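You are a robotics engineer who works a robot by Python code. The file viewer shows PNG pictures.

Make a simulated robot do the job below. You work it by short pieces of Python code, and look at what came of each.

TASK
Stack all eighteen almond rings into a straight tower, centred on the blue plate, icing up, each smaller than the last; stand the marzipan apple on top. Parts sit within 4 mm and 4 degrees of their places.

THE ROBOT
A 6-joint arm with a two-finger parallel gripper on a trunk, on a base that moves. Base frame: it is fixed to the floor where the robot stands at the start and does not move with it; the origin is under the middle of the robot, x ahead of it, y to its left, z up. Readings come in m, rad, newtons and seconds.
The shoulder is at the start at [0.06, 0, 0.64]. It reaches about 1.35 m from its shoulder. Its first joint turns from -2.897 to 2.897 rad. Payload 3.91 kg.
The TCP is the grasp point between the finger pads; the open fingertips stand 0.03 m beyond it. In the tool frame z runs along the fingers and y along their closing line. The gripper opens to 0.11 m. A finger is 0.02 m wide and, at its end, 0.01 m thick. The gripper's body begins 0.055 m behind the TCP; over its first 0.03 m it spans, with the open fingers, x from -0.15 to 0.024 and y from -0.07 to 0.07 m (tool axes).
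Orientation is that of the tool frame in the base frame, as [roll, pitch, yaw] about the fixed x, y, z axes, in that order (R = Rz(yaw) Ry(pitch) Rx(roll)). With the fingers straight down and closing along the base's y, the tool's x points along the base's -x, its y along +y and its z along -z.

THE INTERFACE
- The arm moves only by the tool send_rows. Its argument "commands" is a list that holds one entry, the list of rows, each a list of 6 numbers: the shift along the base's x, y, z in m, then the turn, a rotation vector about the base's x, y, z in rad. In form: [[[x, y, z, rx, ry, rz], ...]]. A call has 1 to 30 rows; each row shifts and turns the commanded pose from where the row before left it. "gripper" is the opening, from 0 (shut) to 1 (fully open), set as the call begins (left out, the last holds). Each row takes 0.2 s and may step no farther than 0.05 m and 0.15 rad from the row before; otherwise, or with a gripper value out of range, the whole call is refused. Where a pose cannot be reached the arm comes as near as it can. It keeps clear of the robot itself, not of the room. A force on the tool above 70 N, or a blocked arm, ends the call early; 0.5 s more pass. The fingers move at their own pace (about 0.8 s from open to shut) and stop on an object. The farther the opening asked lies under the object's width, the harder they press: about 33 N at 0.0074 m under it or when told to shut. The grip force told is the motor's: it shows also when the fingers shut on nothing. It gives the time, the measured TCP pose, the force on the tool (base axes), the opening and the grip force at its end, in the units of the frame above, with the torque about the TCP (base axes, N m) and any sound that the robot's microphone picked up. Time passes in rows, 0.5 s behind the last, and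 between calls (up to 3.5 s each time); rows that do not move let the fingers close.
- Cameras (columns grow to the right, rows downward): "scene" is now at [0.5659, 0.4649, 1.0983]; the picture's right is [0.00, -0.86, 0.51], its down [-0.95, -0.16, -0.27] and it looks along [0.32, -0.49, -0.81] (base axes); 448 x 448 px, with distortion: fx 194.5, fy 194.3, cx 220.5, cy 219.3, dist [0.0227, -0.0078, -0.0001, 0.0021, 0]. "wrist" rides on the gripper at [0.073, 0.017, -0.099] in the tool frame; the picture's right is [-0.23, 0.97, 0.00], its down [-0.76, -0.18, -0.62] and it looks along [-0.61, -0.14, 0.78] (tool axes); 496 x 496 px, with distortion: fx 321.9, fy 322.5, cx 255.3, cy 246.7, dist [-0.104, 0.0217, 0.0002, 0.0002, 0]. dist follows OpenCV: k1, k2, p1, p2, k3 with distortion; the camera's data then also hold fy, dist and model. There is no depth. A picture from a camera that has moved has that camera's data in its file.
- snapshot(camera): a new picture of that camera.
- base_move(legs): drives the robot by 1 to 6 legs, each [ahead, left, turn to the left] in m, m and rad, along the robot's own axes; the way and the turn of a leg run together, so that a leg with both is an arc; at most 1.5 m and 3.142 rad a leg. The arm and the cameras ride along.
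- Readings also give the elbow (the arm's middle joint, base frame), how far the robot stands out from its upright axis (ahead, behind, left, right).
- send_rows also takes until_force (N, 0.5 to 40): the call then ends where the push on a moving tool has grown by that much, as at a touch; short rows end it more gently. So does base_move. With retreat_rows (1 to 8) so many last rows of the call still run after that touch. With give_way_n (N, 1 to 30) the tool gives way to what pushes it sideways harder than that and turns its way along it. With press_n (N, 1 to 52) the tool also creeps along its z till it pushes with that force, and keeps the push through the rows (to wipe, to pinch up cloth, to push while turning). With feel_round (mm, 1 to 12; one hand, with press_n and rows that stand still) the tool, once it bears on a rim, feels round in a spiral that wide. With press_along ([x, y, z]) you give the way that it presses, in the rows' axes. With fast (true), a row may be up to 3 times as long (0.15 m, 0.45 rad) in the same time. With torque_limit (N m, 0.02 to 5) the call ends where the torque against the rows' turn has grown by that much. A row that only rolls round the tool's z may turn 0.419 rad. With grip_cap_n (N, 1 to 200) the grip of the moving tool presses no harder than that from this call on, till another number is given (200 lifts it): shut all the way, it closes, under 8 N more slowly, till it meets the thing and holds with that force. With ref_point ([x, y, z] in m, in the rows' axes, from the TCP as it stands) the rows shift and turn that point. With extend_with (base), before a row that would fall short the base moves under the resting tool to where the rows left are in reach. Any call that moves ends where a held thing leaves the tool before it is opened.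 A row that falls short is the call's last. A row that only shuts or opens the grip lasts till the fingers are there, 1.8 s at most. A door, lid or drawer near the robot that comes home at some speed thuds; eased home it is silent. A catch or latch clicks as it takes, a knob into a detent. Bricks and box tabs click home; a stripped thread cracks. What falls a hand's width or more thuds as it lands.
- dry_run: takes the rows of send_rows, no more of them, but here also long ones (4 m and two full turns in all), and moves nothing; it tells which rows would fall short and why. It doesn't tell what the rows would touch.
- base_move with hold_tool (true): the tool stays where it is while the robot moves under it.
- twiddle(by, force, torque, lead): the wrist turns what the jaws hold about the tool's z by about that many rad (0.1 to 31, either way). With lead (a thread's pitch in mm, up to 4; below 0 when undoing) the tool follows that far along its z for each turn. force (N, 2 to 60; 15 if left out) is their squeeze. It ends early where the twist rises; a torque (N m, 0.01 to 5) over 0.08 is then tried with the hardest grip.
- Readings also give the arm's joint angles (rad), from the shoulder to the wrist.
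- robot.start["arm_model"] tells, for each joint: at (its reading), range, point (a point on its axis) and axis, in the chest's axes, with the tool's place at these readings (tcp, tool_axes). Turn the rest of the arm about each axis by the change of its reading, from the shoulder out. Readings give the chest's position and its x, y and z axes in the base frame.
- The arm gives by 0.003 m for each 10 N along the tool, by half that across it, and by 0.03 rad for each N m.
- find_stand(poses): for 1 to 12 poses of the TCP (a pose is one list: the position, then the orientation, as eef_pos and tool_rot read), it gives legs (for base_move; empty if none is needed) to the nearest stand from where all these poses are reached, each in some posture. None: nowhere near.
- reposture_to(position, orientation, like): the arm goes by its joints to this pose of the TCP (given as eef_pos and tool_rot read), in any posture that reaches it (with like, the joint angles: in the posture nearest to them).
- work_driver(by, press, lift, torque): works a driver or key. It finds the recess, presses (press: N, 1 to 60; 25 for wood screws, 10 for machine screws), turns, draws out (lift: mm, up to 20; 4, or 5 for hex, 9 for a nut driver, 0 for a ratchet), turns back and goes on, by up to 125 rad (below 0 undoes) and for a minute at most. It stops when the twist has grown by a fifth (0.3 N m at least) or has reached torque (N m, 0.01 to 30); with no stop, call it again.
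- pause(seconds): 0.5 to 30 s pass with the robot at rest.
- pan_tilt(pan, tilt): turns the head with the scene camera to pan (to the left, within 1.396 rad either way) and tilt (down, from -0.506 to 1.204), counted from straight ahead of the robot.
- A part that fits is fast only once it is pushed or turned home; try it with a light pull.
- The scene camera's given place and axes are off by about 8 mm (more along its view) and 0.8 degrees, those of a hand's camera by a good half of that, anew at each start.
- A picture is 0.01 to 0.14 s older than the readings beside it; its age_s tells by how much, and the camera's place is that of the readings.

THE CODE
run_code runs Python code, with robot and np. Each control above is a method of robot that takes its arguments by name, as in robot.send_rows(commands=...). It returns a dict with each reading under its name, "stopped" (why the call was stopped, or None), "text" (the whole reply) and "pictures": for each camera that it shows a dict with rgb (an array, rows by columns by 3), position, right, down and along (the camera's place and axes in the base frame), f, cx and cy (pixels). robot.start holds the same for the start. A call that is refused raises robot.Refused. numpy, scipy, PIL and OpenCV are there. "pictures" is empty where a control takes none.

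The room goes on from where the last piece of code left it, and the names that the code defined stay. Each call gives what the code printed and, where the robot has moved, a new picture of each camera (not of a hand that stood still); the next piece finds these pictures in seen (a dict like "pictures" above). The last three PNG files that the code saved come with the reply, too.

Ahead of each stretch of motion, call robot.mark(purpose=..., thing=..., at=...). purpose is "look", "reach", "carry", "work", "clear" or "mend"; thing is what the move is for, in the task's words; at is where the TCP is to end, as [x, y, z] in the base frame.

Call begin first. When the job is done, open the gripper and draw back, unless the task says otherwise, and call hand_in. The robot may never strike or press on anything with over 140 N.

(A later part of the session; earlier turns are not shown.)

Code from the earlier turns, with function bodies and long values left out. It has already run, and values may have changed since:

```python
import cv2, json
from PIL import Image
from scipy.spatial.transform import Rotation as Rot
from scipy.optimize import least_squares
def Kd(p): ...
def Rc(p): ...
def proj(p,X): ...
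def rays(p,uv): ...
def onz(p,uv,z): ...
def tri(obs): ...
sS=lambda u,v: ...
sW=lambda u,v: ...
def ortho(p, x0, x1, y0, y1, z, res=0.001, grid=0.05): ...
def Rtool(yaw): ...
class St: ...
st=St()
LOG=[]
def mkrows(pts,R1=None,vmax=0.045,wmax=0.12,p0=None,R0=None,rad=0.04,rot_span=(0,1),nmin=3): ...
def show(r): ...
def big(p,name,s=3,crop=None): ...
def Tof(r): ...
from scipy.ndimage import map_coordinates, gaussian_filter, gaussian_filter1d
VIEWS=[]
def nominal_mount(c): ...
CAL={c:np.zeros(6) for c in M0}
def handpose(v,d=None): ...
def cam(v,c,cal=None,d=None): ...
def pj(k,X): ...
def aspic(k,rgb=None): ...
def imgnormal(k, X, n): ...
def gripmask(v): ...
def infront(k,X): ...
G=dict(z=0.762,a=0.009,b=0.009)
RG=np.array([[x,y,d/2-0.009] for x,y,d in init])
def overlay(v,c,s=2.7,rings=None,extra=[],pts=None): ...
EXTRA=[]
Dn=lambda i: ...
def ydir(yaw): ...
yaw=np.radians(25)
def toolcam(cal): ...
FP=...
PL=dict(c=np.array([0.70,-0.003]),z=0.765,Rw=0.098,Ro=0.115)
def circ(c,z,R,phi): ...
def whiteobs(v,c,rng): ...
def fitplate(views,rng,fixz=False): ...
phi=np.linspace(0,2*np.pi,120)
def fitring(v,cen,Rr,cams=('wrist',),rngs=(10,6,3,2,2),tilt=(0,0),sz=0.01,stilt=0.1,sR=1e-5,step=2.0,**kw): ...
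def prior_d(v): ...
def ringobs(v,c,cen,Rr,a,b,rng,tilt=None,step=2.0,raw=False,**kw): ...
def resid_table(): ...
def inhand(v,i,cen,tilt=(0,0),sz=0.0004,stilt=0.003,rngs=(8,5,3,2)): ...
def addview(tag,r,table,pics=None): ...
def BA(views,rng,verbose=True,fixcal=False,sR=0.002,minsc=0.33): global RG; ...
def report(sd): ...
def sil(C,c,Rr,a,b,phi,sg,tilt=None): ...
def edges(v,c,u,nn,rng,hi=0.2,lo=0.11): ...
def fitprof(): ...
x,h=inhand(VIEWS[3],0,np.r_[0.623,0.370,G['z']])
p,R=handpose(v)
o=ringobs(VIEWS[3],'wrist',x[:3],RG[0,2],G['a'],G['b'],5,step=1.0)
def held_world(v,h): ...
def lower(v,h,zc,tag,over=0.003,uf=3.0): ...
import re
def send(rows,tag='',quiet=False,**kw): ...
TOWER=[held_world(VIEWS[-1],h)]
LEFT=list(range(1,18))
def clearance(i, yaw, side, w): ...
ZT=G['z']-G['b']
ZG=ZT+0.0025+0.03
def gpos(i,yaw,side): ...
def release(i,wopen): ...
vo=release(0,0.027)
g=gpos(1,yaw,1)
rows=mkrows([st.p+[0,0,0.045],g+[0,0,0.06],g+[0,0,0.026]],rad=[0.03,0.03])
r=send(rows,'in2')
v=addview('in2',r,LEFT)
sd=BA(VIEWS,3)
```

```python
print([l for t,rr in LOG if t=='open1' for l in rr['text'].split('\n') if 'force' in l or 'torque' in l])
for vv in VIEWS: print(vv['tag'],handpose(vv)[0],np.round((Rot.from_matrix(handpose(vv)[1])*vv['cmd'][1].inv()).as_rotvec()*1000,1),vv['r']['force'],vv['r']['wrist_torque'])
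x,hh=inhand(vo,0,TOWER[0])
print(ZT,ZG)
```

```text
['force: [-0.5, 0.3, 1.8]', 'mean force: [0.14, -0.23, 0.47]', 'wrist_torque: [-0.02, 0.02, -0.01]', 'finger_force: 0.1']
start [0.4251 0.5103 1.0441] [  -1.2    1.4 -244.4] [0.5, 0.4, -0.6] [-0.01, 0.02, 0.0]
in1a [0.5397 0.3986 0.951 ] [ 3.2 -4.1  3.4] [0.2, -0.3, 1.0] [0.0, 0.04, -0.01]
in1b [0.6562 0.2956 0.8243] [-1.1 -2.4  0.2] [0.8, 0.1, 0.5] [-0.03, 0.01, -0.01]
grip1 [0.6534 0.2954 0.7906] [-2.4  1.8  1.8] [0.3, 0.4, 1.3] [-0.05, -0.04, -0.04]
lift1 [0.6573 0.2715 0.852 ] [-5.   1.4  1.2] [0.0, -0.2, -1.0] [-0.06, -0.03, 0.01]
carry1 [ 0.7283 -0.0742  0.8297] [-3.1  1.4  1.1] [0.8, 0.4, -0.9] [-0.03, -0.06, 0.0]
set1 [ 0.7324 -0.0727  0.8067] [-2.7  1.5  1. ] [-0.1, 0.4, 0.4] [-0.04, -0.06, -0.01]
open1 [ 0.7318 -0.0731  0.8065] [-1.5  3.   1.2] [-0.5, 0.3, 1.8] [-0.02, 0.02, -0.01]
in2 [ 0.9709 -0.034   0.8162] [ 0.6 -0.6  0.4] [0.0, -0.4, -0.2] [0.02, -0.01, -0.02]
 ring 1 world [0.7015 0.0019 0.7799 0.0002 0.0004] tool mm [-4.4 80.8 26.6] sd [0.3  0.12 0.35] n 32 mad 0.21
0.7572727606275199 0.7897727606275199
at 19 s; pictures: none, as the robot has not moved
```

```python
import time
KEY=[vv for vv in VIEWS if not vv['tag'].startswith(('open',))]
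SD=sd
def locate(v,rngs=(4,2)):
    good=[i for i in v['table'] if SD[15+3*i]<0.0012 and SD[17+3*i]<0.0004]
    sg=np.r_[[.0004]*3,[.001]*3]
    for rng in rngs:
        obs=[]
        for c in v['pics']:
            k=cam(v,c)
            for i in good:
                cen=np.r_[RG[i,:2],G['z']]; dist=np.linalg.norm(cen-k['C'])
                if k['f']/dist/1000<0.33 or (cen-k['C'])@k['R'][:,2]<-0.05: continue
                o=ringobs(v,c,cen,RG[i,2],G['a'],G['b'],rng)
                if len(o['E'])>5: obs.append((c,i,o))
            o=whiteobs(v,c,rng)
            if len(o)>5: obs.append((c,-1,dict(phi=o[:,0],E=o[:,1:3],n=o[:,3:5])))
        if not obs: return 0
        sc=np.concatenate([np.full(len(o['E']),2.0 if i>=0 else 1.0) for c,i,o in obs])
        def f(d):
            ks={c:cam(v,c,None,d) for c in v['pics']}
            return np.concatenate([((pj(ks[c],circ(PL['c'],PL['z'],PL['Rw'],o['phi']) if i<0 else sil(ks[c]['C'],np.r_[RG[i,:2],G['z']],RG[i,2],G['a'],G['b'],o['phi'],o['sg'])[0])-o['E'])*o['n']).sum(1) for c,i,o in obs])
        d=v['d'].copy()
        for it in range(2):
            r0=f(d); J=np.array([(f(d+1e-6*np.eye(6)[j])-r0)/1e-6 for j in range(6)]).T; w=1/(1+(r0/max(.6,rng/4))**2)/sc**2
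            d=d-np.linalg.solve(J.T@(J*w[:,None])+np.diag(1/sg**2),J.T@(w*r0)+(d-v['d0'])/sg**2)
        v['d']=d
    print('  locate',v['tag'],'n',len(r0),'mad',round(np.median(np.abs(r0)),2),'d-d0',np.round((d-v['d0'])*1000,1))
    return len(r0)
def pick(i,yaw,side,v,cap=20):
    g=gpos(i,yaw,side); p,R=handpose(v)
    d=g-p; d[2]=min(g[2]-p[2],g[2]-st.p[2])-0.0008
    n=int(np.ceil(-d[2]/0.005)); rows=np.zeros((n,6)); rows[:,2]=d[2]/n; rows[:2,:2]=d[:2]/2
    print(' descend',np.round(d*1000,1))
    r=send(rows,f'down{i+1}',until_force=5)
    if r['stopped']: return None,None
    r=send([[0]*6],f'close{i+1}',gripper=0.0,grip_cap_n=cap)
    LEFT.remove(i)
    vg=addview(f'grip{i+1}',r,LEFT); locate(vg); print('  hand',handpose(vg)[0],'tips above table mm',round((handpose(vg)[0][2]-0.03-ZT)*1000,1))
    x,h=inhand(vg,i,np.r_[RG[i,:2],G['z']],rngs=(10,8,5,3,2))
    return vg,h
PITCH=0.0127
def zseat(): return TOWER[-1][2]+PITCH
def carry(i,h,R1,via,rad=0.04,rot_span=(0.1,0.9),hov=0.014):
    tgt=np.r_[PL['c'],zseat()+hov]-R1.apply(h)
    rows=mkrows(via(tgt)+[tgt],R1,rad=rad,rot_span=rot_span)
    robot.mark(purpose='carry',thing=f'almond ring {i+1}',at=(tgt-[0,0,hov]).tolist())
    r=send(rows,f'carry{i+1}')
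    v=addview(f'carry{i+1}',r,LEFT); locate(v)
    print('  held centre',held_world(v,h),'off mm',np.round((held_world(v,h)[:2]-PL['c'])*1000,1))
    return v
def ringshift(va,vb,i,h):
    # image shift of the held ring's texture between two wrist pictures (px)
    k=toolcam(CAL['wrist']); ph=np.linspace(0,2*np.pi,400)
    m=np.zeros((496,496),np.uint8)
    X=h+np.c_[(RG[i,2]+0.001)*np.cos(ph),(RG[i,2]+0.001)*np.sin(ph),np.full(400,-0.004)]
    for u in pj(k,X[infront(k,X)]): cv2.circle(m,tuple(np.round(u).astype(int)),9,1,-1)
    m=(m>0)&~gripmask(va)&~gripmask(vb); m[:8]=0;m[-8:]=0;m[:,:8]=0;m[:,-8:]=0
    yy,xx=np.nonzero(m); A=gaussian_filter(va['q']['wrist'],1); B=gaussian_filter(vb['q']['wrist'],1); a=A[yy,xx]
    def f(s):
        b=map_coordinates(B,[yy+s[1],xx+s[0]],order=1); return (b-b.mean())/b.std()-(a-a.mean())/a.std()
    best=min(((np.abs(f((sx,sy))).mean(),sx,sy) for sx in range(-6,7,2) for sy in range(-6,7,2)))
    s=least_squares(f,np.array(best[1:],float)+0.1,loss='soft_l1',diff_step=None,x_scale=1); return np.round(s.x,2),round(float(np.abs(s.fun).mean()),2)
def towerrings(): return [(TOWER[j],RG[j,2],None,'') for j in range(max(0,len(TOWER)-1),len(TOWER))]
def pic(v,extra=[],name='w.png',s=2.4):
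    Image.fromarray(overlay(v,'wrist',s,v['table'],extra,pts=circ(PL['c'],PL['z'],PL['Rw'],phi))).save(name)
i=1
vg,h=pick(i,yaw,1,v)
if vg is not None:
    p0=st.p.copy()
    v=carry(i,h,st.R,lambda t:[np.r_[p0[:2],t[2]+0.02],t+[0,0,0.02]],rad=[0.03,0.02])
    print(ringshift(vg,v,i,h)); pic(v,[(held_world(v,h),RG[i,2],None,'')]+towerrings())
```

```text
descend [  0.4   0.7 -27.3]
down2: t=20.6 pos=[0.9706, -0.0346, 0.7898] F=[2.4, -0.6, 5.1] w=0.0273 gf=0.2 cmd-meas=[ 1.1  2.  -1.3] 
close2: t=21.3 pos=[0.9706, -0.0346, 0.7898] F=[0.2, 1.2, 6.0] w=0.0136 gf=14.6 cmd-meas=[ 1.1  2.  -1.3] 
  locate grip2 n 557 mad 0.26 d-d0 [-0.1  0.6  0.2 -0.2  0.4 -0.2]
  hand [ 0.9702 -0.0337  0.7907] tips above table mm 3.5
 ring 2 world [ 0.9342  0.033   0.7638  0.0019 -0.0025] tool mm [ 4.6 75.7 26.8] sd [0.17 0.07 0.24] n 175 mad 0.21
carry2: t=23.8 pos=[0.7384, -0.0666, 0.8328] F=[0.6, 1.2, -0.9] w=0.0135 gf=20.2 cmd-meas=[-0.7  0.6  0.6] 
  locate carry2 n 1250 mad 0.26 d-d0 [-0.6  0.1 -0.1  0.6  0.5  0.9]
  held centre [0.7011 0.0007 0.8064] off mm [-0.5  0.1]
(array([ 0.04, -0.07]), 0.11)
at 24 s; pictures: scene, wrist, w.png
```

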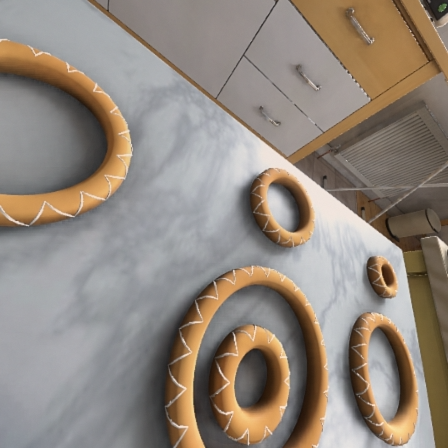

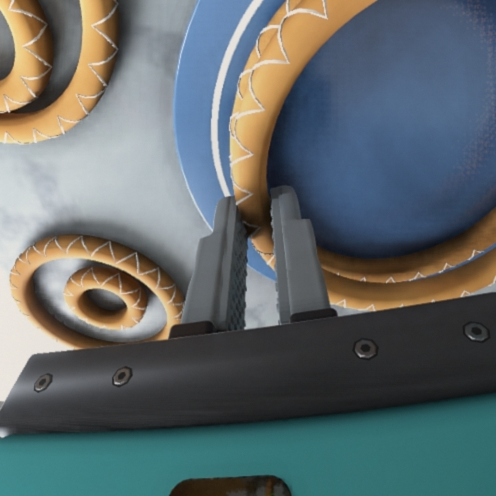

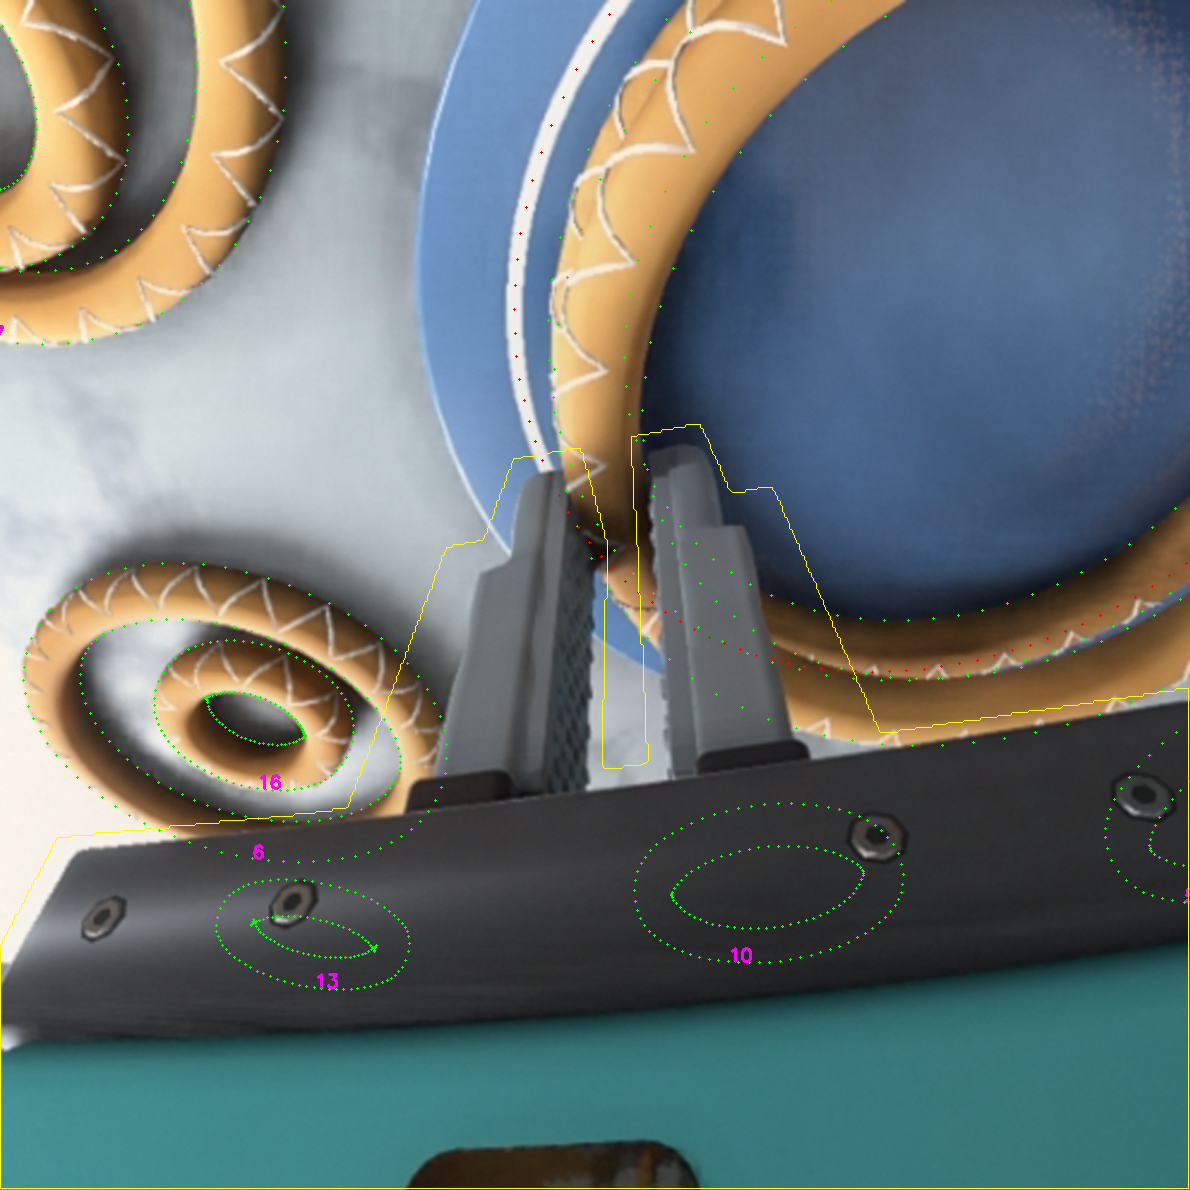

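```python
FPX=np.array([[np.sign(X[0])*0.009,X[1]+np.sign(X[1])*0.0009,0.03] for X,u in FP])
KEY=[vv for vv in VIEWS if not vv['tag'].startswith(('open',))]
t0=time.time()
CAL['wrist'][:3]+=[0.0015,0,-0.003];CAL['scene'][:3]+=[0.0015,0,-0.003]; G['z']+=0.003; PL['z']+=0.003
for rng in [8,3,2]: SD=BA(KEY,rng)
print(time.time()-t0,CAL,SD[:15]); print(EXTRA[0](CAL['wrist'])*1.2)
byt={vv['tag']:vv for vv in VIEWS}
print('table',G['z']-G['b'],'tips',handpose(byt['grip1'])[0][2]-0.03,handpose(byt['grip2'])[0][2]-0.03)
x,h1=inhand(byt['grip1'],0,np.r_[0.623,0.370,G['z']]); TOWER[0]=held_world(byt['set1'],h1); print('ring1',TOWER[0],PL)
x,h=inhand(byt['grip2'],1,np.r_[0.934,0.033,G['z']]); v=byt['carry2']; print(held_world(v,h))
x,_=inhand(v,0,TOWER[0],rngs=(3,2))
```

```text
rng 8 n 16804 mad px 0.315 {'z': 0.7656, 'a': 0.0076, 'b': 0.0064} [0.7006 0.0003 0.776  0.0947]
rng 3 n 16652 mad px 0.264 {'z': 0.7656, 'a': 0.0076, 'b': 0.0064} [0.7006 0.0003 0.776  0.0947]
rng 2 n 16420 mad px 0.247 {'z': 0.7656, 'a': 0.0076, 'b': 0.0064} [0.7005 0.0003 0.776  0.0947]
9.221876859664917 {'scene': array([ 0.0039,  0.009 , -0.007 , -0.0017, -0.0026, -0.0199]), 'wrist': array([ 0.0048, -0.0004, -0.0008,  0.0047, -0.0006, -0.0114])} [0.0005 0.0003 0.0007 0.0006 0.0007 0.0008 0.0004 0.0003 0.0007 0.0006 0.0008 0.0008 0.0007 0.     0.    ]
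[ 0.5296  0.6582 -0.1955 -0.0755  0.7579 -0.4434 -0.7132 -0.3589 -0.2987 -0.2943 -0.0084  0.3088]
table 0.7592316439537604 tips 0.7605238296651506 0.7607262585454382
 ring 1 world [ 0.6219  0.3694  0.7657  0.0014 -0.0026] tool mm [-2.9 80.3 24.7] sd [0.15 0.07 0.23] n 180 mad 0.18
ring1 [0.7011 0.0012 0.7819] {'c': array([0.7005, 0.0003]), 'z': np.float64(0.7759865017064693), 'Rw': np.float64(0.09468636361404557), 'Ro': 0.115}
 ring 2 world [ 0.9332  0.0326  0.7657  0.0018 -0.0024] tool mm [ 5.7 76.  25. ] sd [0.17 0.06 0.24] n 177 mad 0.22
[0.7    0.0005 0.8083]
 ring 1 world [ 0.7004  0.0019  0.7819  0.0001 -0.0001] tool mm [ 4.9 77.2 51.4] sd [0.53 0.34 0.35] n 48 mad 0.18
at 24 s; pictures: none, as the robot has not moved
```

```python
ZT=0.7606; ZG=0.7926
def lower(v,i,h,over=0.003,uf=2.5,back=0):
    w=held_world(v,h); d=np.r_[PL['c']-w[:2],zseat()-w[2]]
    dz=-d[2]; n1=max(2,int(np.ceil((dz-0.002)/0.005)))
    rows=np.zeros((n1+int(round((0.002+over)/0.00125)),6))
    rows[:n1,2]=-(dz-0.002)/n1; rows[n1:,2]=-0.00125
    k=max(1,n1-1); rows[:k,:2]=d[:2]/k
    print(' lower by',np.round(d*1000,1))
    kw={}
    if back: rows=np.r_[rows,[[0,0,back,0,0,0]]]; kw['retreat_rows']=1
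    r=send(rows,f'set{i+1}',until_force=uf,**kw)
    vs=addview(f'set{i+1}',r,LEFT); locate(vs); w=held_world(vs,h)
    print('  seat',w,'off mm',np.round((w[:2]-PL['c'])*1000,1),'pitch',round((w[2]-TOWER[-1][2])*1000,1))
    return vs,w
vs,w=lower(v,1,h,back=0.0006)
print(st.last['stopped']); print(ringshift(byt['grip2'],vs,1,h))
for y in (-40,-30,-20,-10,0,10,25): print(y,clearance(2,np.radians(y),-1,0.027),clearance(2,np.radians(y),1,0.027))
```

```text
lower by [  0.5  -0.2 -13.7]
set2: t=26.0 pos=[0.7383, -0.0672, 0.8178] F=[-0.3, -0.3, 0.1] w=0.0135 gf=19.7 cmd-meas=[-0.  1.  0.] stopped in row 8: the force on the tool changed by as much as was aske
  locate set2 n 1157 mad 0.24 d-d0 [-0.1 -0.1 -0.   0.3  0.3  0.9]
  seat [ 0.7008 -0.0006  0.7939] off mm [ 0.3 -0.9] pitch 11.9
stopped in row 8: the force on the tool changed by as much as was asked; the commanded pose now lies on the row's line, as far along as the tool got
(array([0.06, 0.01]), 0.13)
-40 (np.float64(8.5), np.float64(5.0), array([ 0.782, -0.321])) (np.float64(-6.8), np.float64(5.0), array([ 0.688, -0.433]))
-30 (np.float64(9.3), np.float64(5.0), array([ 0.772, -0.314])) (np.float64(-6.8), np.float64(5.0), array([ 0.699, -0.44 ]))
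-20 (np.float64(9.8), np.float64(5.0), array([ 0.76 , -0.308])) (np.float64(-7.3), np.float64(5.0), array([ 0.71 , -0.445]))
-10 (np.float64(10.0), np.float64(5.0), array([ 0.748, -0.305])) (np.float64(-7.5), np.float64(5.0), array([ 0.722, -0.448]))
0 (np.float64(9.8), np.float64(5.0), array([ 0.735, -0.304])) (np.float64(-7.2), np.float64(5.0), array([ 0.735, -0.45 ]))
10 (np.float64(9.2), np.float64(5.0), array([ 0.722, -0.305])) (np.float64(-6.7), np.float64(5.0), array([ 0.748, -0.448]))
25 (np.float64(7.8), np.float64(5.0), array([ 0.704, -0.311])) (np.float64(-7.4), np.float64(5.0), array([ 0.766, -0.443]))
at 26 s; pictures: scene, wrist
```

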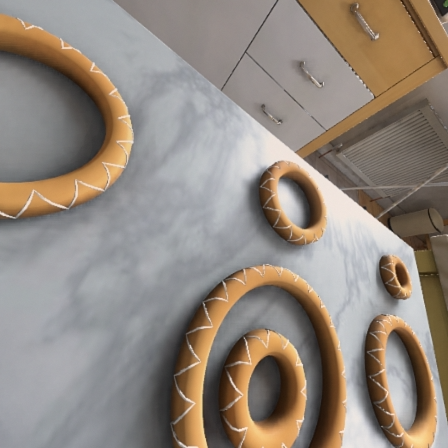

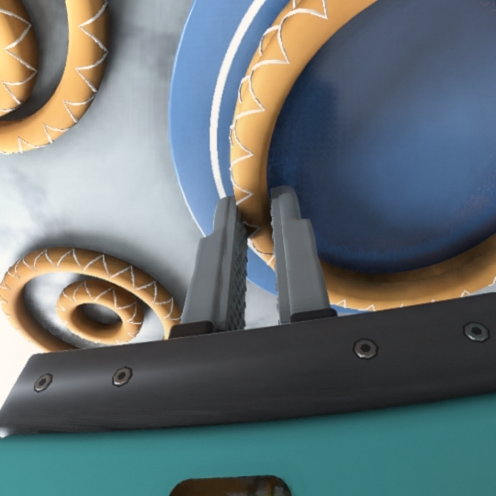

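```python
def finish(i,vs,w,h,wopen):
    TOWER.append(w); vo=release(i,wopen); locate(vo)
    dp=handpose(vs)[1].T@(handpose(vo)[0]-handpose(vs)[0])
    print('  release: ring image shift px',ringshift(vs,vo,i,h),'hand moved (tool mm)',np.round(dp*1000,1))
    return vo
def approach(i,yaw,side,via,grip=None,rad=0.035,rot_span=(0.15,0.9),hov=0.024):
    g=gpos(i,yaw,side)
    rows=mkrows(via(g)+[g+[0,0,hov]],Rtool(yaw),rad=rad,rot_span=rot_span)
    robot.mark(purpose='reach',thing=f'almond ring {i+1}',at=g.tolist())
    kw={} if grip is None else dict(gripper=grip/0.11)
    r=send(rows,f'in{i+1}',**kw)
    v=addview(f'in{i+1}',r,LEFT); return v
def refit(v,rngs=(6,3)):
    global SD
    KEY.append(v)
    for rng in rngs: SD=BA(KEY,rng)
vo=finish(1,vs,w,h,0.027)
i=2; yaw=np.radians(10); p0=st.p.copy()
v=approach(i,yaw,-1,lambda g:[p0+[0,0,0.04],g+[0,0,0.06]])
refit(v,(10,6,3)); print(np.c_[RG[:,:2],2000*(RG[:,2]+G['a'])][[2,10,6,14,8]], clearance(i,yaw,-1,0.027))
pic(v)
```

```text
open2: t=26.6 pos=[0.7379, -0.0682, 0.8181] F=[0.3, 0.9, 1.4] w=0.0275 gf=0.1 cmd-meas=[ 0.4  2.  -0.3] 
  locate open2 n 1148 mad 0.23 d-d0 [-0.1  0.1  0.1  0.3 -0.3 -0.4]
  release: ring image shift px (array([1.73, 0.9 ]), 0.11) hand moved (tool mm) [ 0.4 -0.5  0.2]
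in3: t=29.1 pos=[0.721, -0.3071, 0.8176] F=[0.2, -0.3, -0.2] w=0.0275 gf=0.0 cmd-meas=[ 1.5  2.1 -1. ] 
rng 10 n 18157 mad px 0.296 {'z': 0.7656, 'a': 0.0075, 'b': 0.0064} [0.7005 0.0003 0.7761 0.0947]
rng 6 n 18208 mad px 0.283 {'z': 0.7656, 'a': 0.0076, 'b': 0.0064} [0.7005 0.0003 0.7761 0.0947]
rng 3 n 18085 mad px 0.262 {'z': 0.7656, 'a': 0.0076, 'b': 0.0064} [0.7005 0.0003 0.7761 0.0947]
[[  0.7375  -0.3782 161.9649]
 [  0.738   -0.3812 102.1901]
 [  0.6801  -0.2097 131.6297]
 [  0.6938  -0.2121  71.7912]
 [  0.9231  -0.3353 116.7872]] (np.float64(1.3), np.float64(5.1), array([ 0.725, -0.306]))
at 29 s; pictures: scene, wrist, w.png
```

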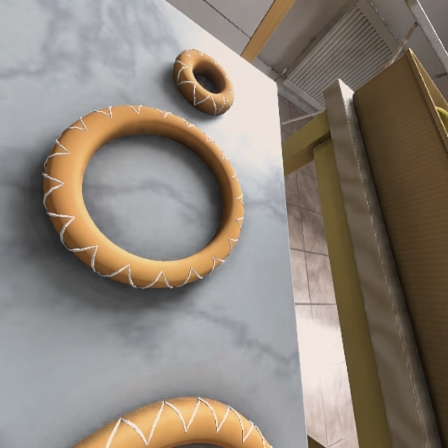

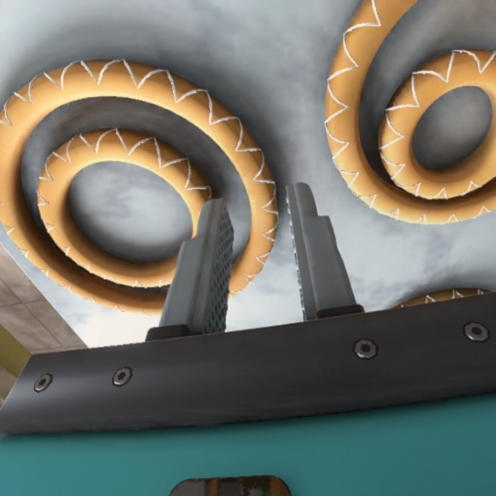

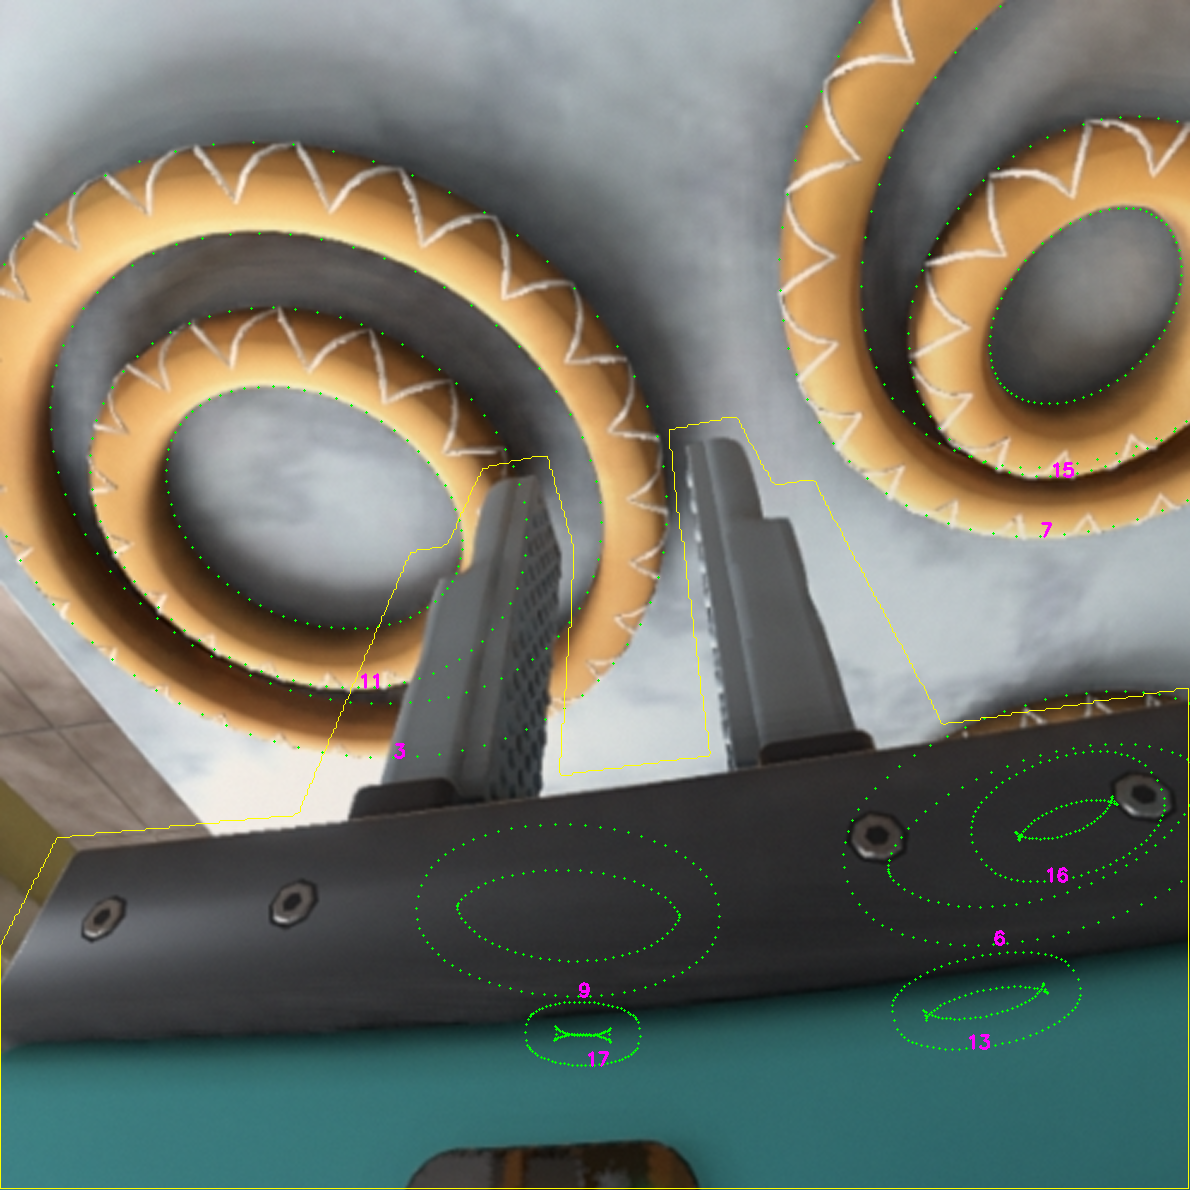

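```python
def pick(i,yaw,side,v,cap=20,out=0.0):
    g=gpos(i,yaw,side)-side*out*ydir(yaw); p,R=handpose(v)
    d=g-p; d[2]=0.5*((g[2]-p[2])+(g[2]-st.p[2]))
    n=int(np.ceil(-d[2]/0.005)); rows=np.zeros((n,6)); rows[:,2]=d[2]/n; rows[:2,:2]=d[:2]/2
    print(' descend',np.round(d*1000,1))
    r=send(rows,f'down{i+1}',until_force=4)
    if r['stopped']: return None,None
    r=send([[0]*6],f'close{i+1}',gripper=0.0,grip_cap_n=cap)
    LEFT.remove(i)
    vg=addview(f'grip{i+1}',r,LEFT); locate(vg); print('  hand',handpose(vg)[0],'tips above table mm',round((handpose(vg)[0][2]-0.03-ZT)*1000,1))
    x,h=inhand(vg,i,np.r_[RG[i,:2]-side*out*ydir(yaw)[:2],G['z']],rngs=(12,10,8,5,3,2))
    Image.fromarray(overlay(vg,'wrist',2,LEFT,[(x[:3],RG[i,2],None,'')])).save('g.png')
    return vg,h
PITCH=0.0123
vg,h=pick(i,yaw,-1,v,out=0.0018)
if vg is not None:
    p0=st.p.copy()
    v=carry(i,h,st.R,lambda t:[np.r_[p0[:2],t[2]+0.015],t+[0,0,0.015]],rad=[0.03,0.02])
    print(ringshift(vg,v,i,h)); pic(v,[(held_world(v,h),RG[i,2],None,'')]+towerrings())
```

```text
descend [  3.3   2.9 -24.5]
down3: t=30.6 pos=[0.7245, -0.3034, 0.7925] F=[0.4, 0.3, 0.2] w=0.0275 gf=0.0 cmd-meas=[ 1.3  1.4 -0.4] 
close3: t=31.8 pos=[0.7243, -0.3032, 0.7927] F=[0.0, 0.3, 0.2] w=0.0132 gf=19.5 cmd-meas=[ 1.5  1.2 -0.6] 
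  locate grip3 n 1067 mad 0.27 d-d0 [-0.   0.2 -0.  -0.5  0.6 -0.2]
  hand [ 0.7247 -0.3034  0.7934] tips above table mm 2.8
 ring 3 world [ 0.7424 -0.374   0.7655 -0.0023  0.0002] tool mm [ -5.2 -72.7  27.7] sd [0.06 0.11 0.17] n 197 mad 0.19
carry3: t=35.1 pos=[0.6815, 0.0703, 0.848] F=[-0.6, 0.2, -1.0] w=0.0132 gf=20.0 cmd-meas=[ 1.2  0.6 -0.1] 
  locate carry3 n 1427 mad 0.24 d-d0 [ 0.4  0.   0.1 -0.1  0.4  0.4]
  held centre [ 0.6997 -0.0001  0.8211] off mm [-0.8 -0.4]
(array([ 0.22, -0.31]), 0.25)
at 35 s; pictures: scene, wrist, g.png, w.png
```

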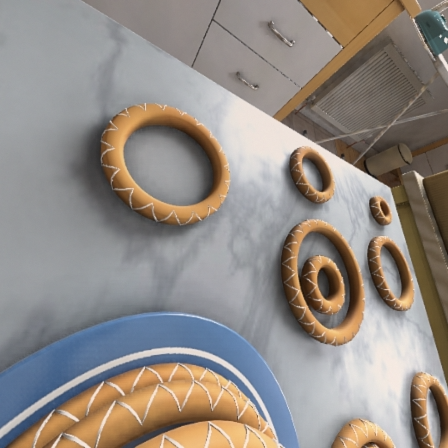

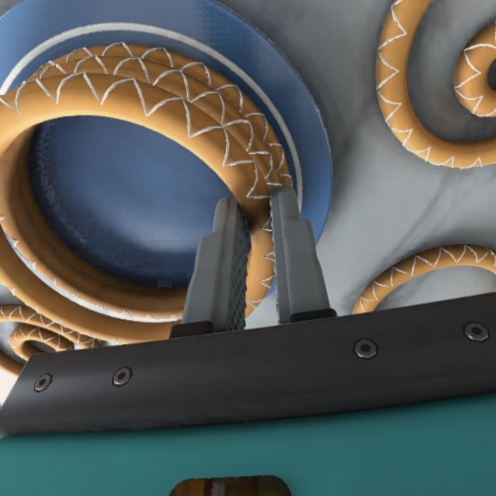

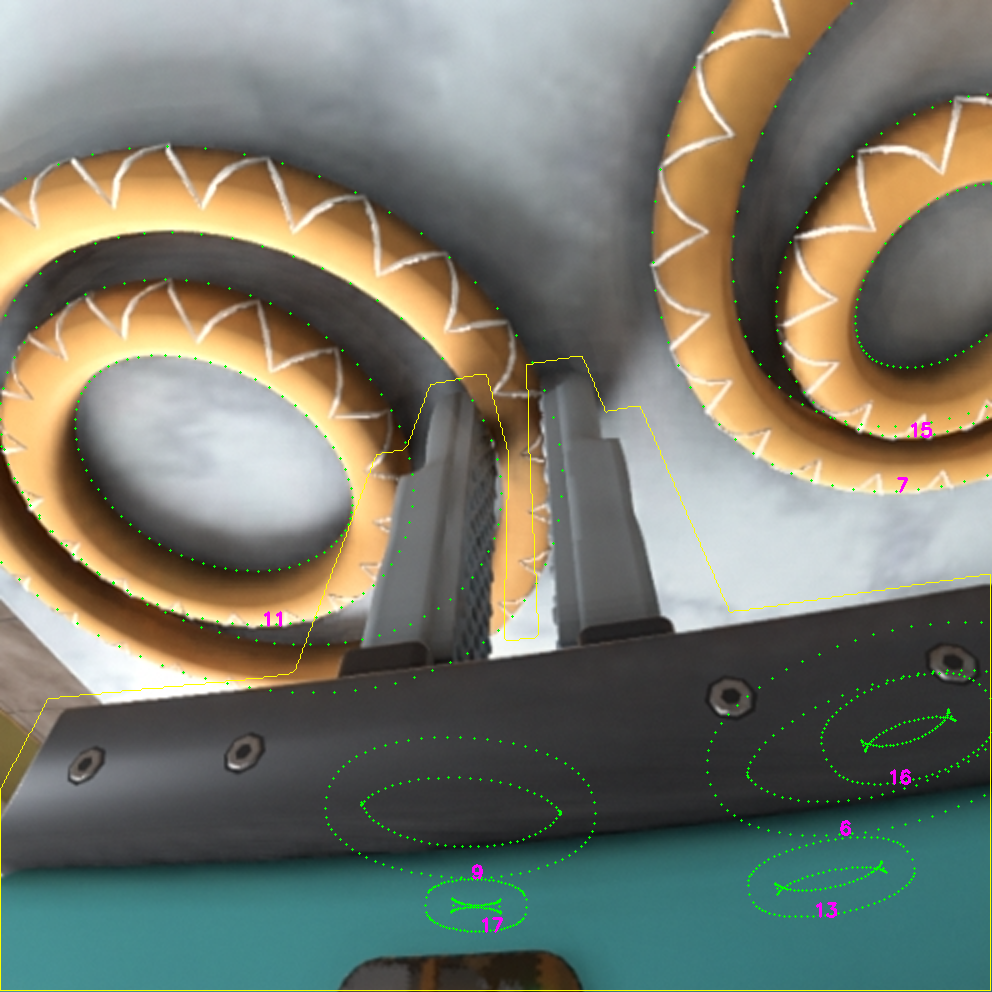

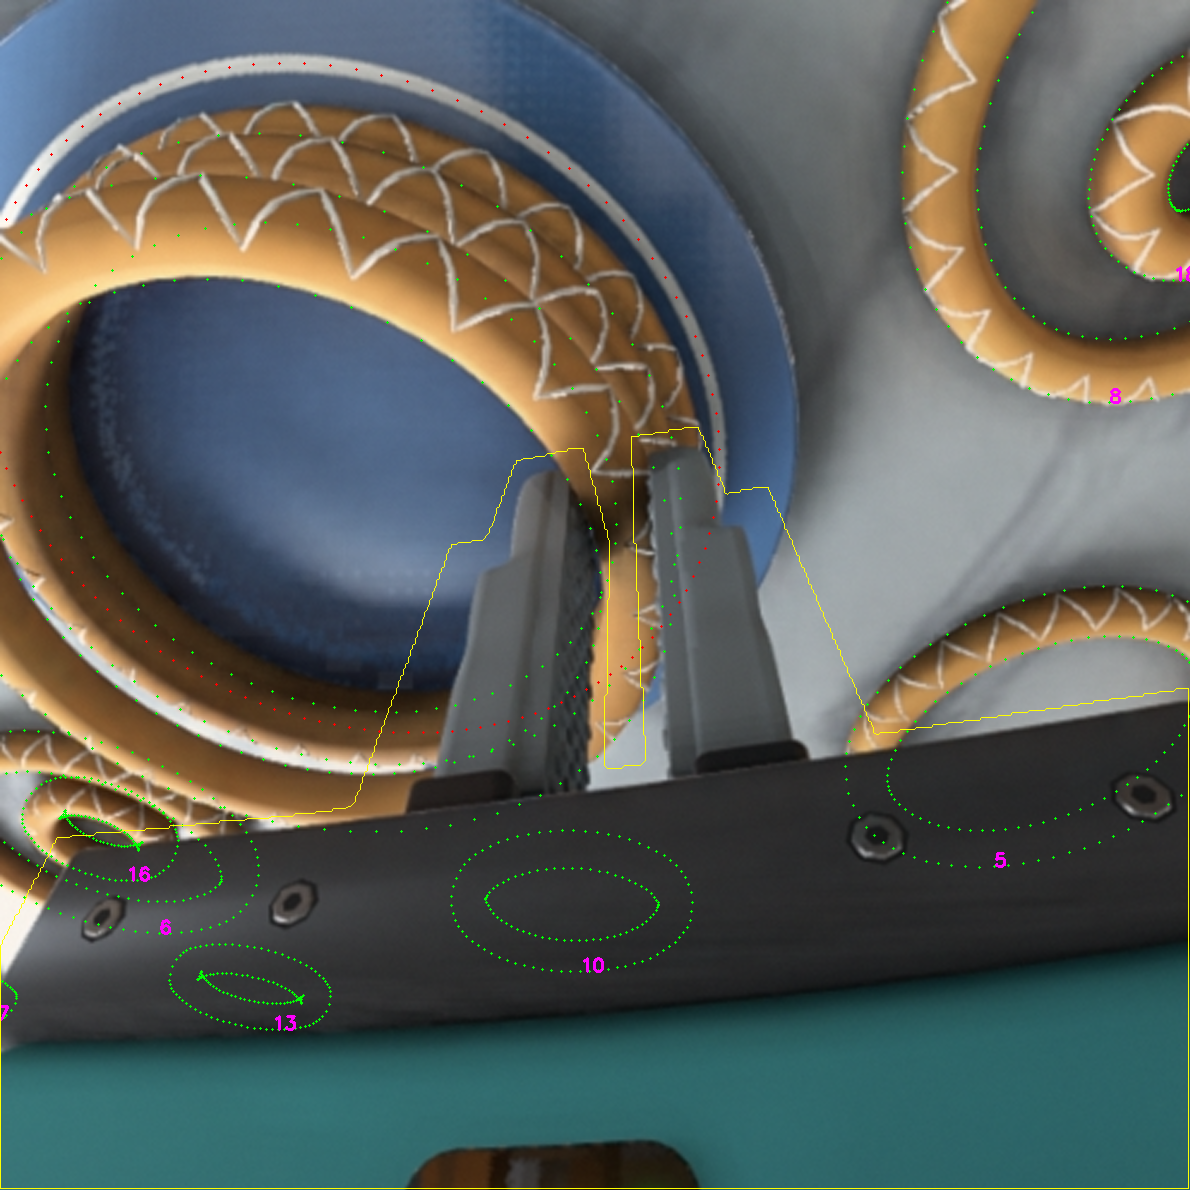

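```python
refit(v,(3,))
x,h=inhand(vg,i,held_world(vg,h))
x,_=inhand(v,0,TOWER[0],rngs=(3,2)); print('ring1 off',(x[:2]-PL['c'])*1000)
vs,w=lower(v,i,h)
print(ringshift(vg,vs,i,h)); pic(vs,[(w,RG[i,2],None,'')]+towerrings())
for y in (-60,-45,-30,-15,0,10,25,35,45): print(y,clearance(3,np.radians(y),-1,0.027),clearance(3,np.radians(y),1,0.027))
```

```text
rng 3 n 19558 mad px 0.255 {'z': 0.7656, 'a': 0.0076, 'b': 0.0064} [0.7004 0.0004 0.7761 0.0947]
 ring 3 world [ 0.7424 -0.374   0.7655 -0.0025  0.0002] tool mm [ -5.2 -72.6  27.7] sd [0.06 0.11 0.17] n 194 mad 0.19
 ring 1 world [ 0.7008  0.0023  0.7819 -0.0001  0.0001] tool mm [ -7.  -70.6  66.9] sd [0.08 0.22 0.27] n 154 mad 0.15
ring1 off [0.4425 1.8975]
 lower by [  0.8   0.5 -14.9]
set3: t=37.0 pos=[0.6826, 0.0719, 0.8329] F=[-0.2, 0.3, -0.2] w=0.0132 gf=19.0 cmd-meas=[ 0.9 -0.5  0. ] stopped in row 7: the force on the tool changed by as much as was aske
  locate set3 n 1310 mad 0.2 d-d0 [ 0.  -0.7 -0.1 -0.4  0.6 -0. ]
  seat [0.7007 0.0004 0.8061] off mm [0.4 0. ] pitch 12.2
(array([0.12, 0.02]), 0.21)
-60 (np.float64(9.9), np.float64(5.0), array([0.867, 0.416])) (np.float64(3.8), np.float64(5.0), array([0.747, 0.347]))
-45 (np.float64(5.6), np.float64(5.0), array([0.856, 0.431])) (np.float64(8.1), np.float64(5.0), array([0.758, 0.333]))
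-30 (np.float64(1.3), np.float64(5.0), array([0.842, 0.442])) (np.float64(12.2), np.float64(5.0), array([0.772, 0.322]))
-15 (np.float64(-2.8), np.float64(5.0), array([0.825, 0.449])) (np.float64(1.4), np.float64(5.0), array([0.789, 0.315]))
0 (np.float64(-6.3), np.float64(5.0), array([0.807, 0.451])) (np.float64(-6.7), np.float64(5.0), array([0.807, 0.312]))
10 (np.float64(-7.4), np.float64(5.0), array([0.795, 0.45 ])) (np.float64(-6.4), np.float64(5.0), array([0.819, 0.313]))
25 (np.float64(-7.0), np.float64(5.0), array([0.778, 0.445])) (np.float64(-2.0), np.float64(5.0), array([0.836, 0.319]))
35 (np.float64(-7.3), np.float64(5.0), array([0.767, 0.439])) (np.float64(8.0), np.float64(5.0), array([0.847, 0.325]))
45 (np.float64(-7.1), np.float64(5.0), array([0.758, 0.431])) (np.float64(21.5), np.float64(5.0), array([0.856, 0.333]))
at 37 s; pictures: scene, wrist, w.png
```

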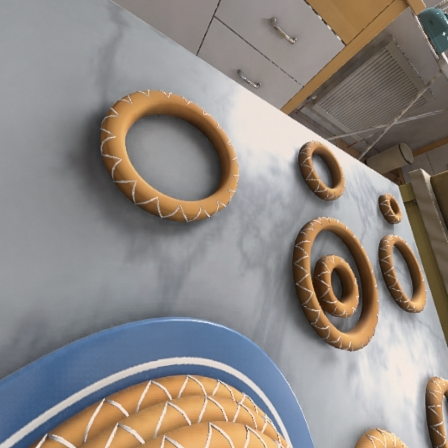

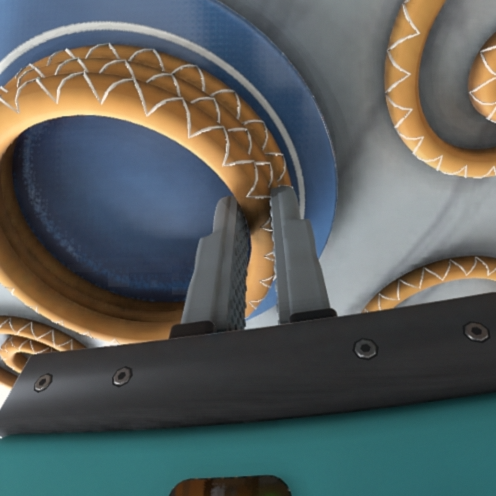

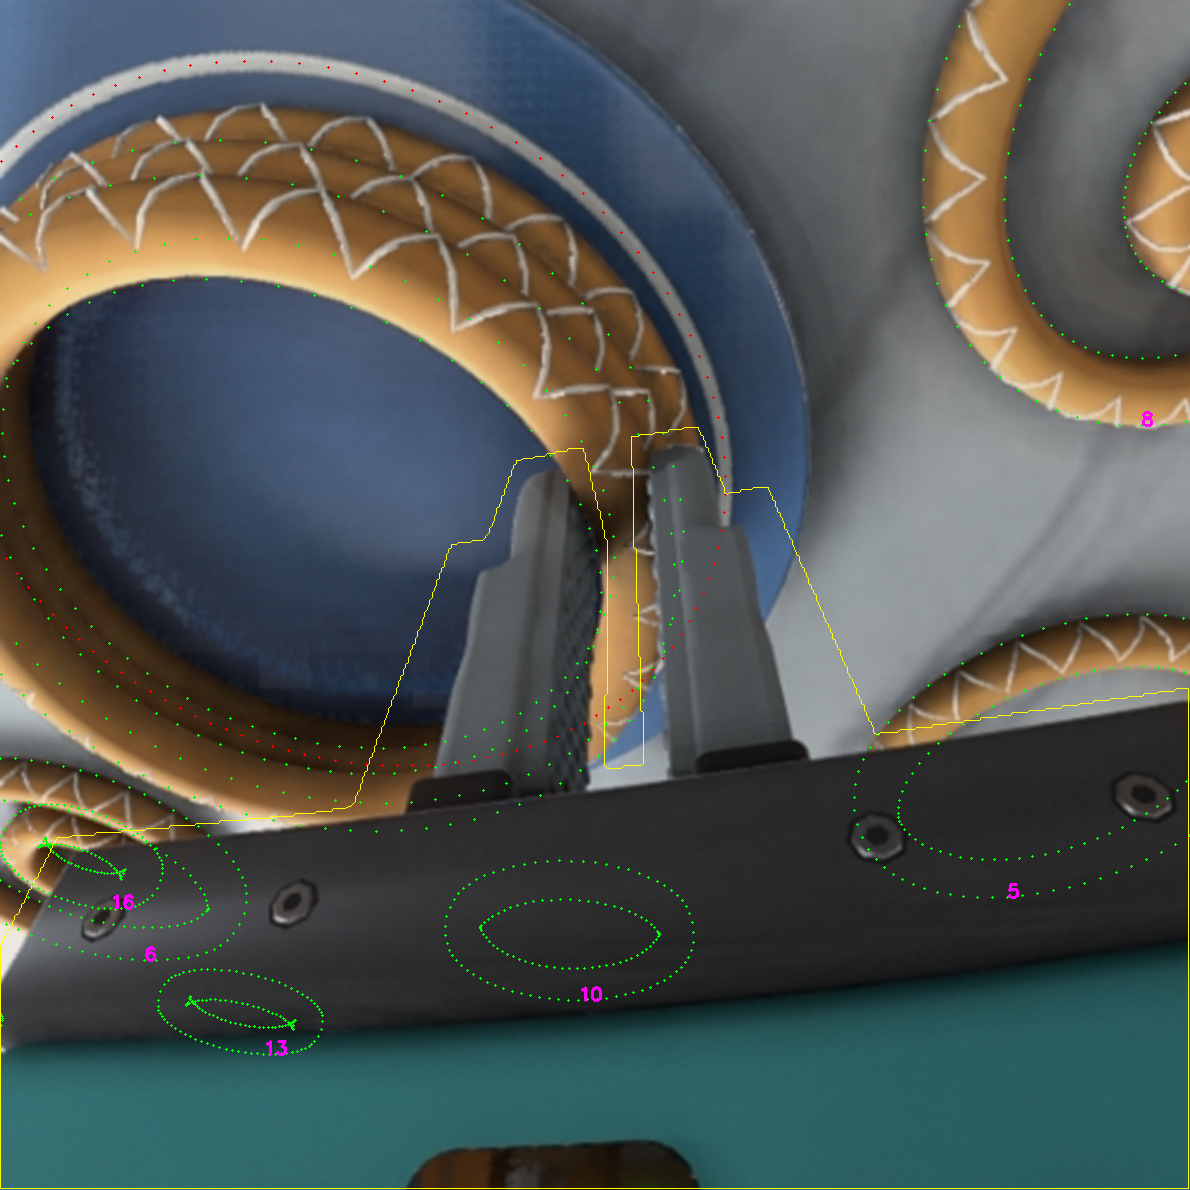

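```python
vo=finish(i,vs,w,h,0.029)
i=3; yaw=np.radians(-28); side=1; p0=st.p.copy()
v=approach(i,yaw,side,lambda g:[p0+[0,0,0.04],g+[0,0,0.06]])
refit(v,(4,3)); cl=clearance(i,yaw,side,0.029); print(RG[i],2000*(RG[i,2]+G['a']),cl)
pic(v,name='in.png',s=2)
if cl[0]>4:
    vg,h=pick(i,yaw,side,v)
    if vg is not None:
        p0=st.p.copy()
        v=carry(i,h,Rtool(np.radians(-15)),lambda t:[np.r_[p0[:2],t[2]+0.012],t+[0,0,0.012]],rad=[0.035,0.02])
        print(ringshift(vg,v,i,h)); pic(v,[(held_world(v,h),RG[i,2],None,'')]+towerrings())
```

```text
open3: t=37.5 pos=[0.6825, 0.072, 0.8326] F=[0.6, 0.1, -0.1] w=0.0292 gf=0.2 cmd-meas=[ 1.  -0.6  0.3] 
  locate open3 n 1293 mad 0.2 d-d0 [ 0.1 -0.6 -0.1 -0.3  0.2  0.2]
  release: ring image shift px (array([-0.21,  0.56]), 0.08) hand moved (tool mm) [0.1 0.1 0.3]
in4: t=40.9 pos=[0.775, 0.3208, 0.817] F=[0.2, -0.2, -0.9] w=0.0292 gf=0.1 cmd-meas=[-0.5 -0.3 -0.4] 
rng 4 n 21383 mad px 0.269 {'z': 0.7656, 'a': 0.0076, 'b': 0.0064} [0.7004 0.0003 0.7761 0.0947]
rng 3 n 21356 mad px 0.266 {'z': 0.7656, 'a': 0.0076, 'b': 0.0064} [0.7004 0.0003 0.776  0.0947]
[0.8071 0.382  0.0695] 154.19155659663227 (np.float64(11.7), np.float64(6.0), array([0.774, 0.321]))
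 descend [ -0.7   0.8 -24.6]
down4: t=42.3 pos=[0.7743, 0.3197, 0.7928] F=[0.3, -0.4, 0.0] w=0.0292 gf=0.0 cmd-meas=[-0.5  1.6 -0.8] 
close4: t=43.5 pos=[0.7736, 0.3193, 0.7924] F=[-1.1, -0.9, 1.1] w=0.0155 gf=20.0 cmd-meas=[ 0.2  2.  -0.4] 
  locate grip4 n 1272 mad 0.37 d-d0 [ 0.1  0.7  0.1  1.2  0.8 -1.1]
  hand [0.7738 0.3209 0.7932] tips above table mm 2.6
 ring 4 world [0.8079 0.381  0.7654 0.0011 0.0005] tool mm [-1.7 69.2 27.6] sd [0.06 0.07 0.17] n 257 mad 0.17
carry4: t=47.4 pos=[0.6807, -0.0699, 0.8611] F=[-0.1, -0.4, -0.6] w=0.0155 gf=19.6 cmd-meas=[ 0.1  3.8 -1.2] 
  locate carry4 n 1778 mad 0.33 d-d0 [-0.3  0.8 -0.2  1.   0.9  0.6]
  held centre [ 0.7    -0.0023  0.8341] off mm [-0.4 -2.7]
(array([0.11, 0.  ]), 0.13)
at 47 s; pictures: scene, wrist, in.png, g.png, w.png
```

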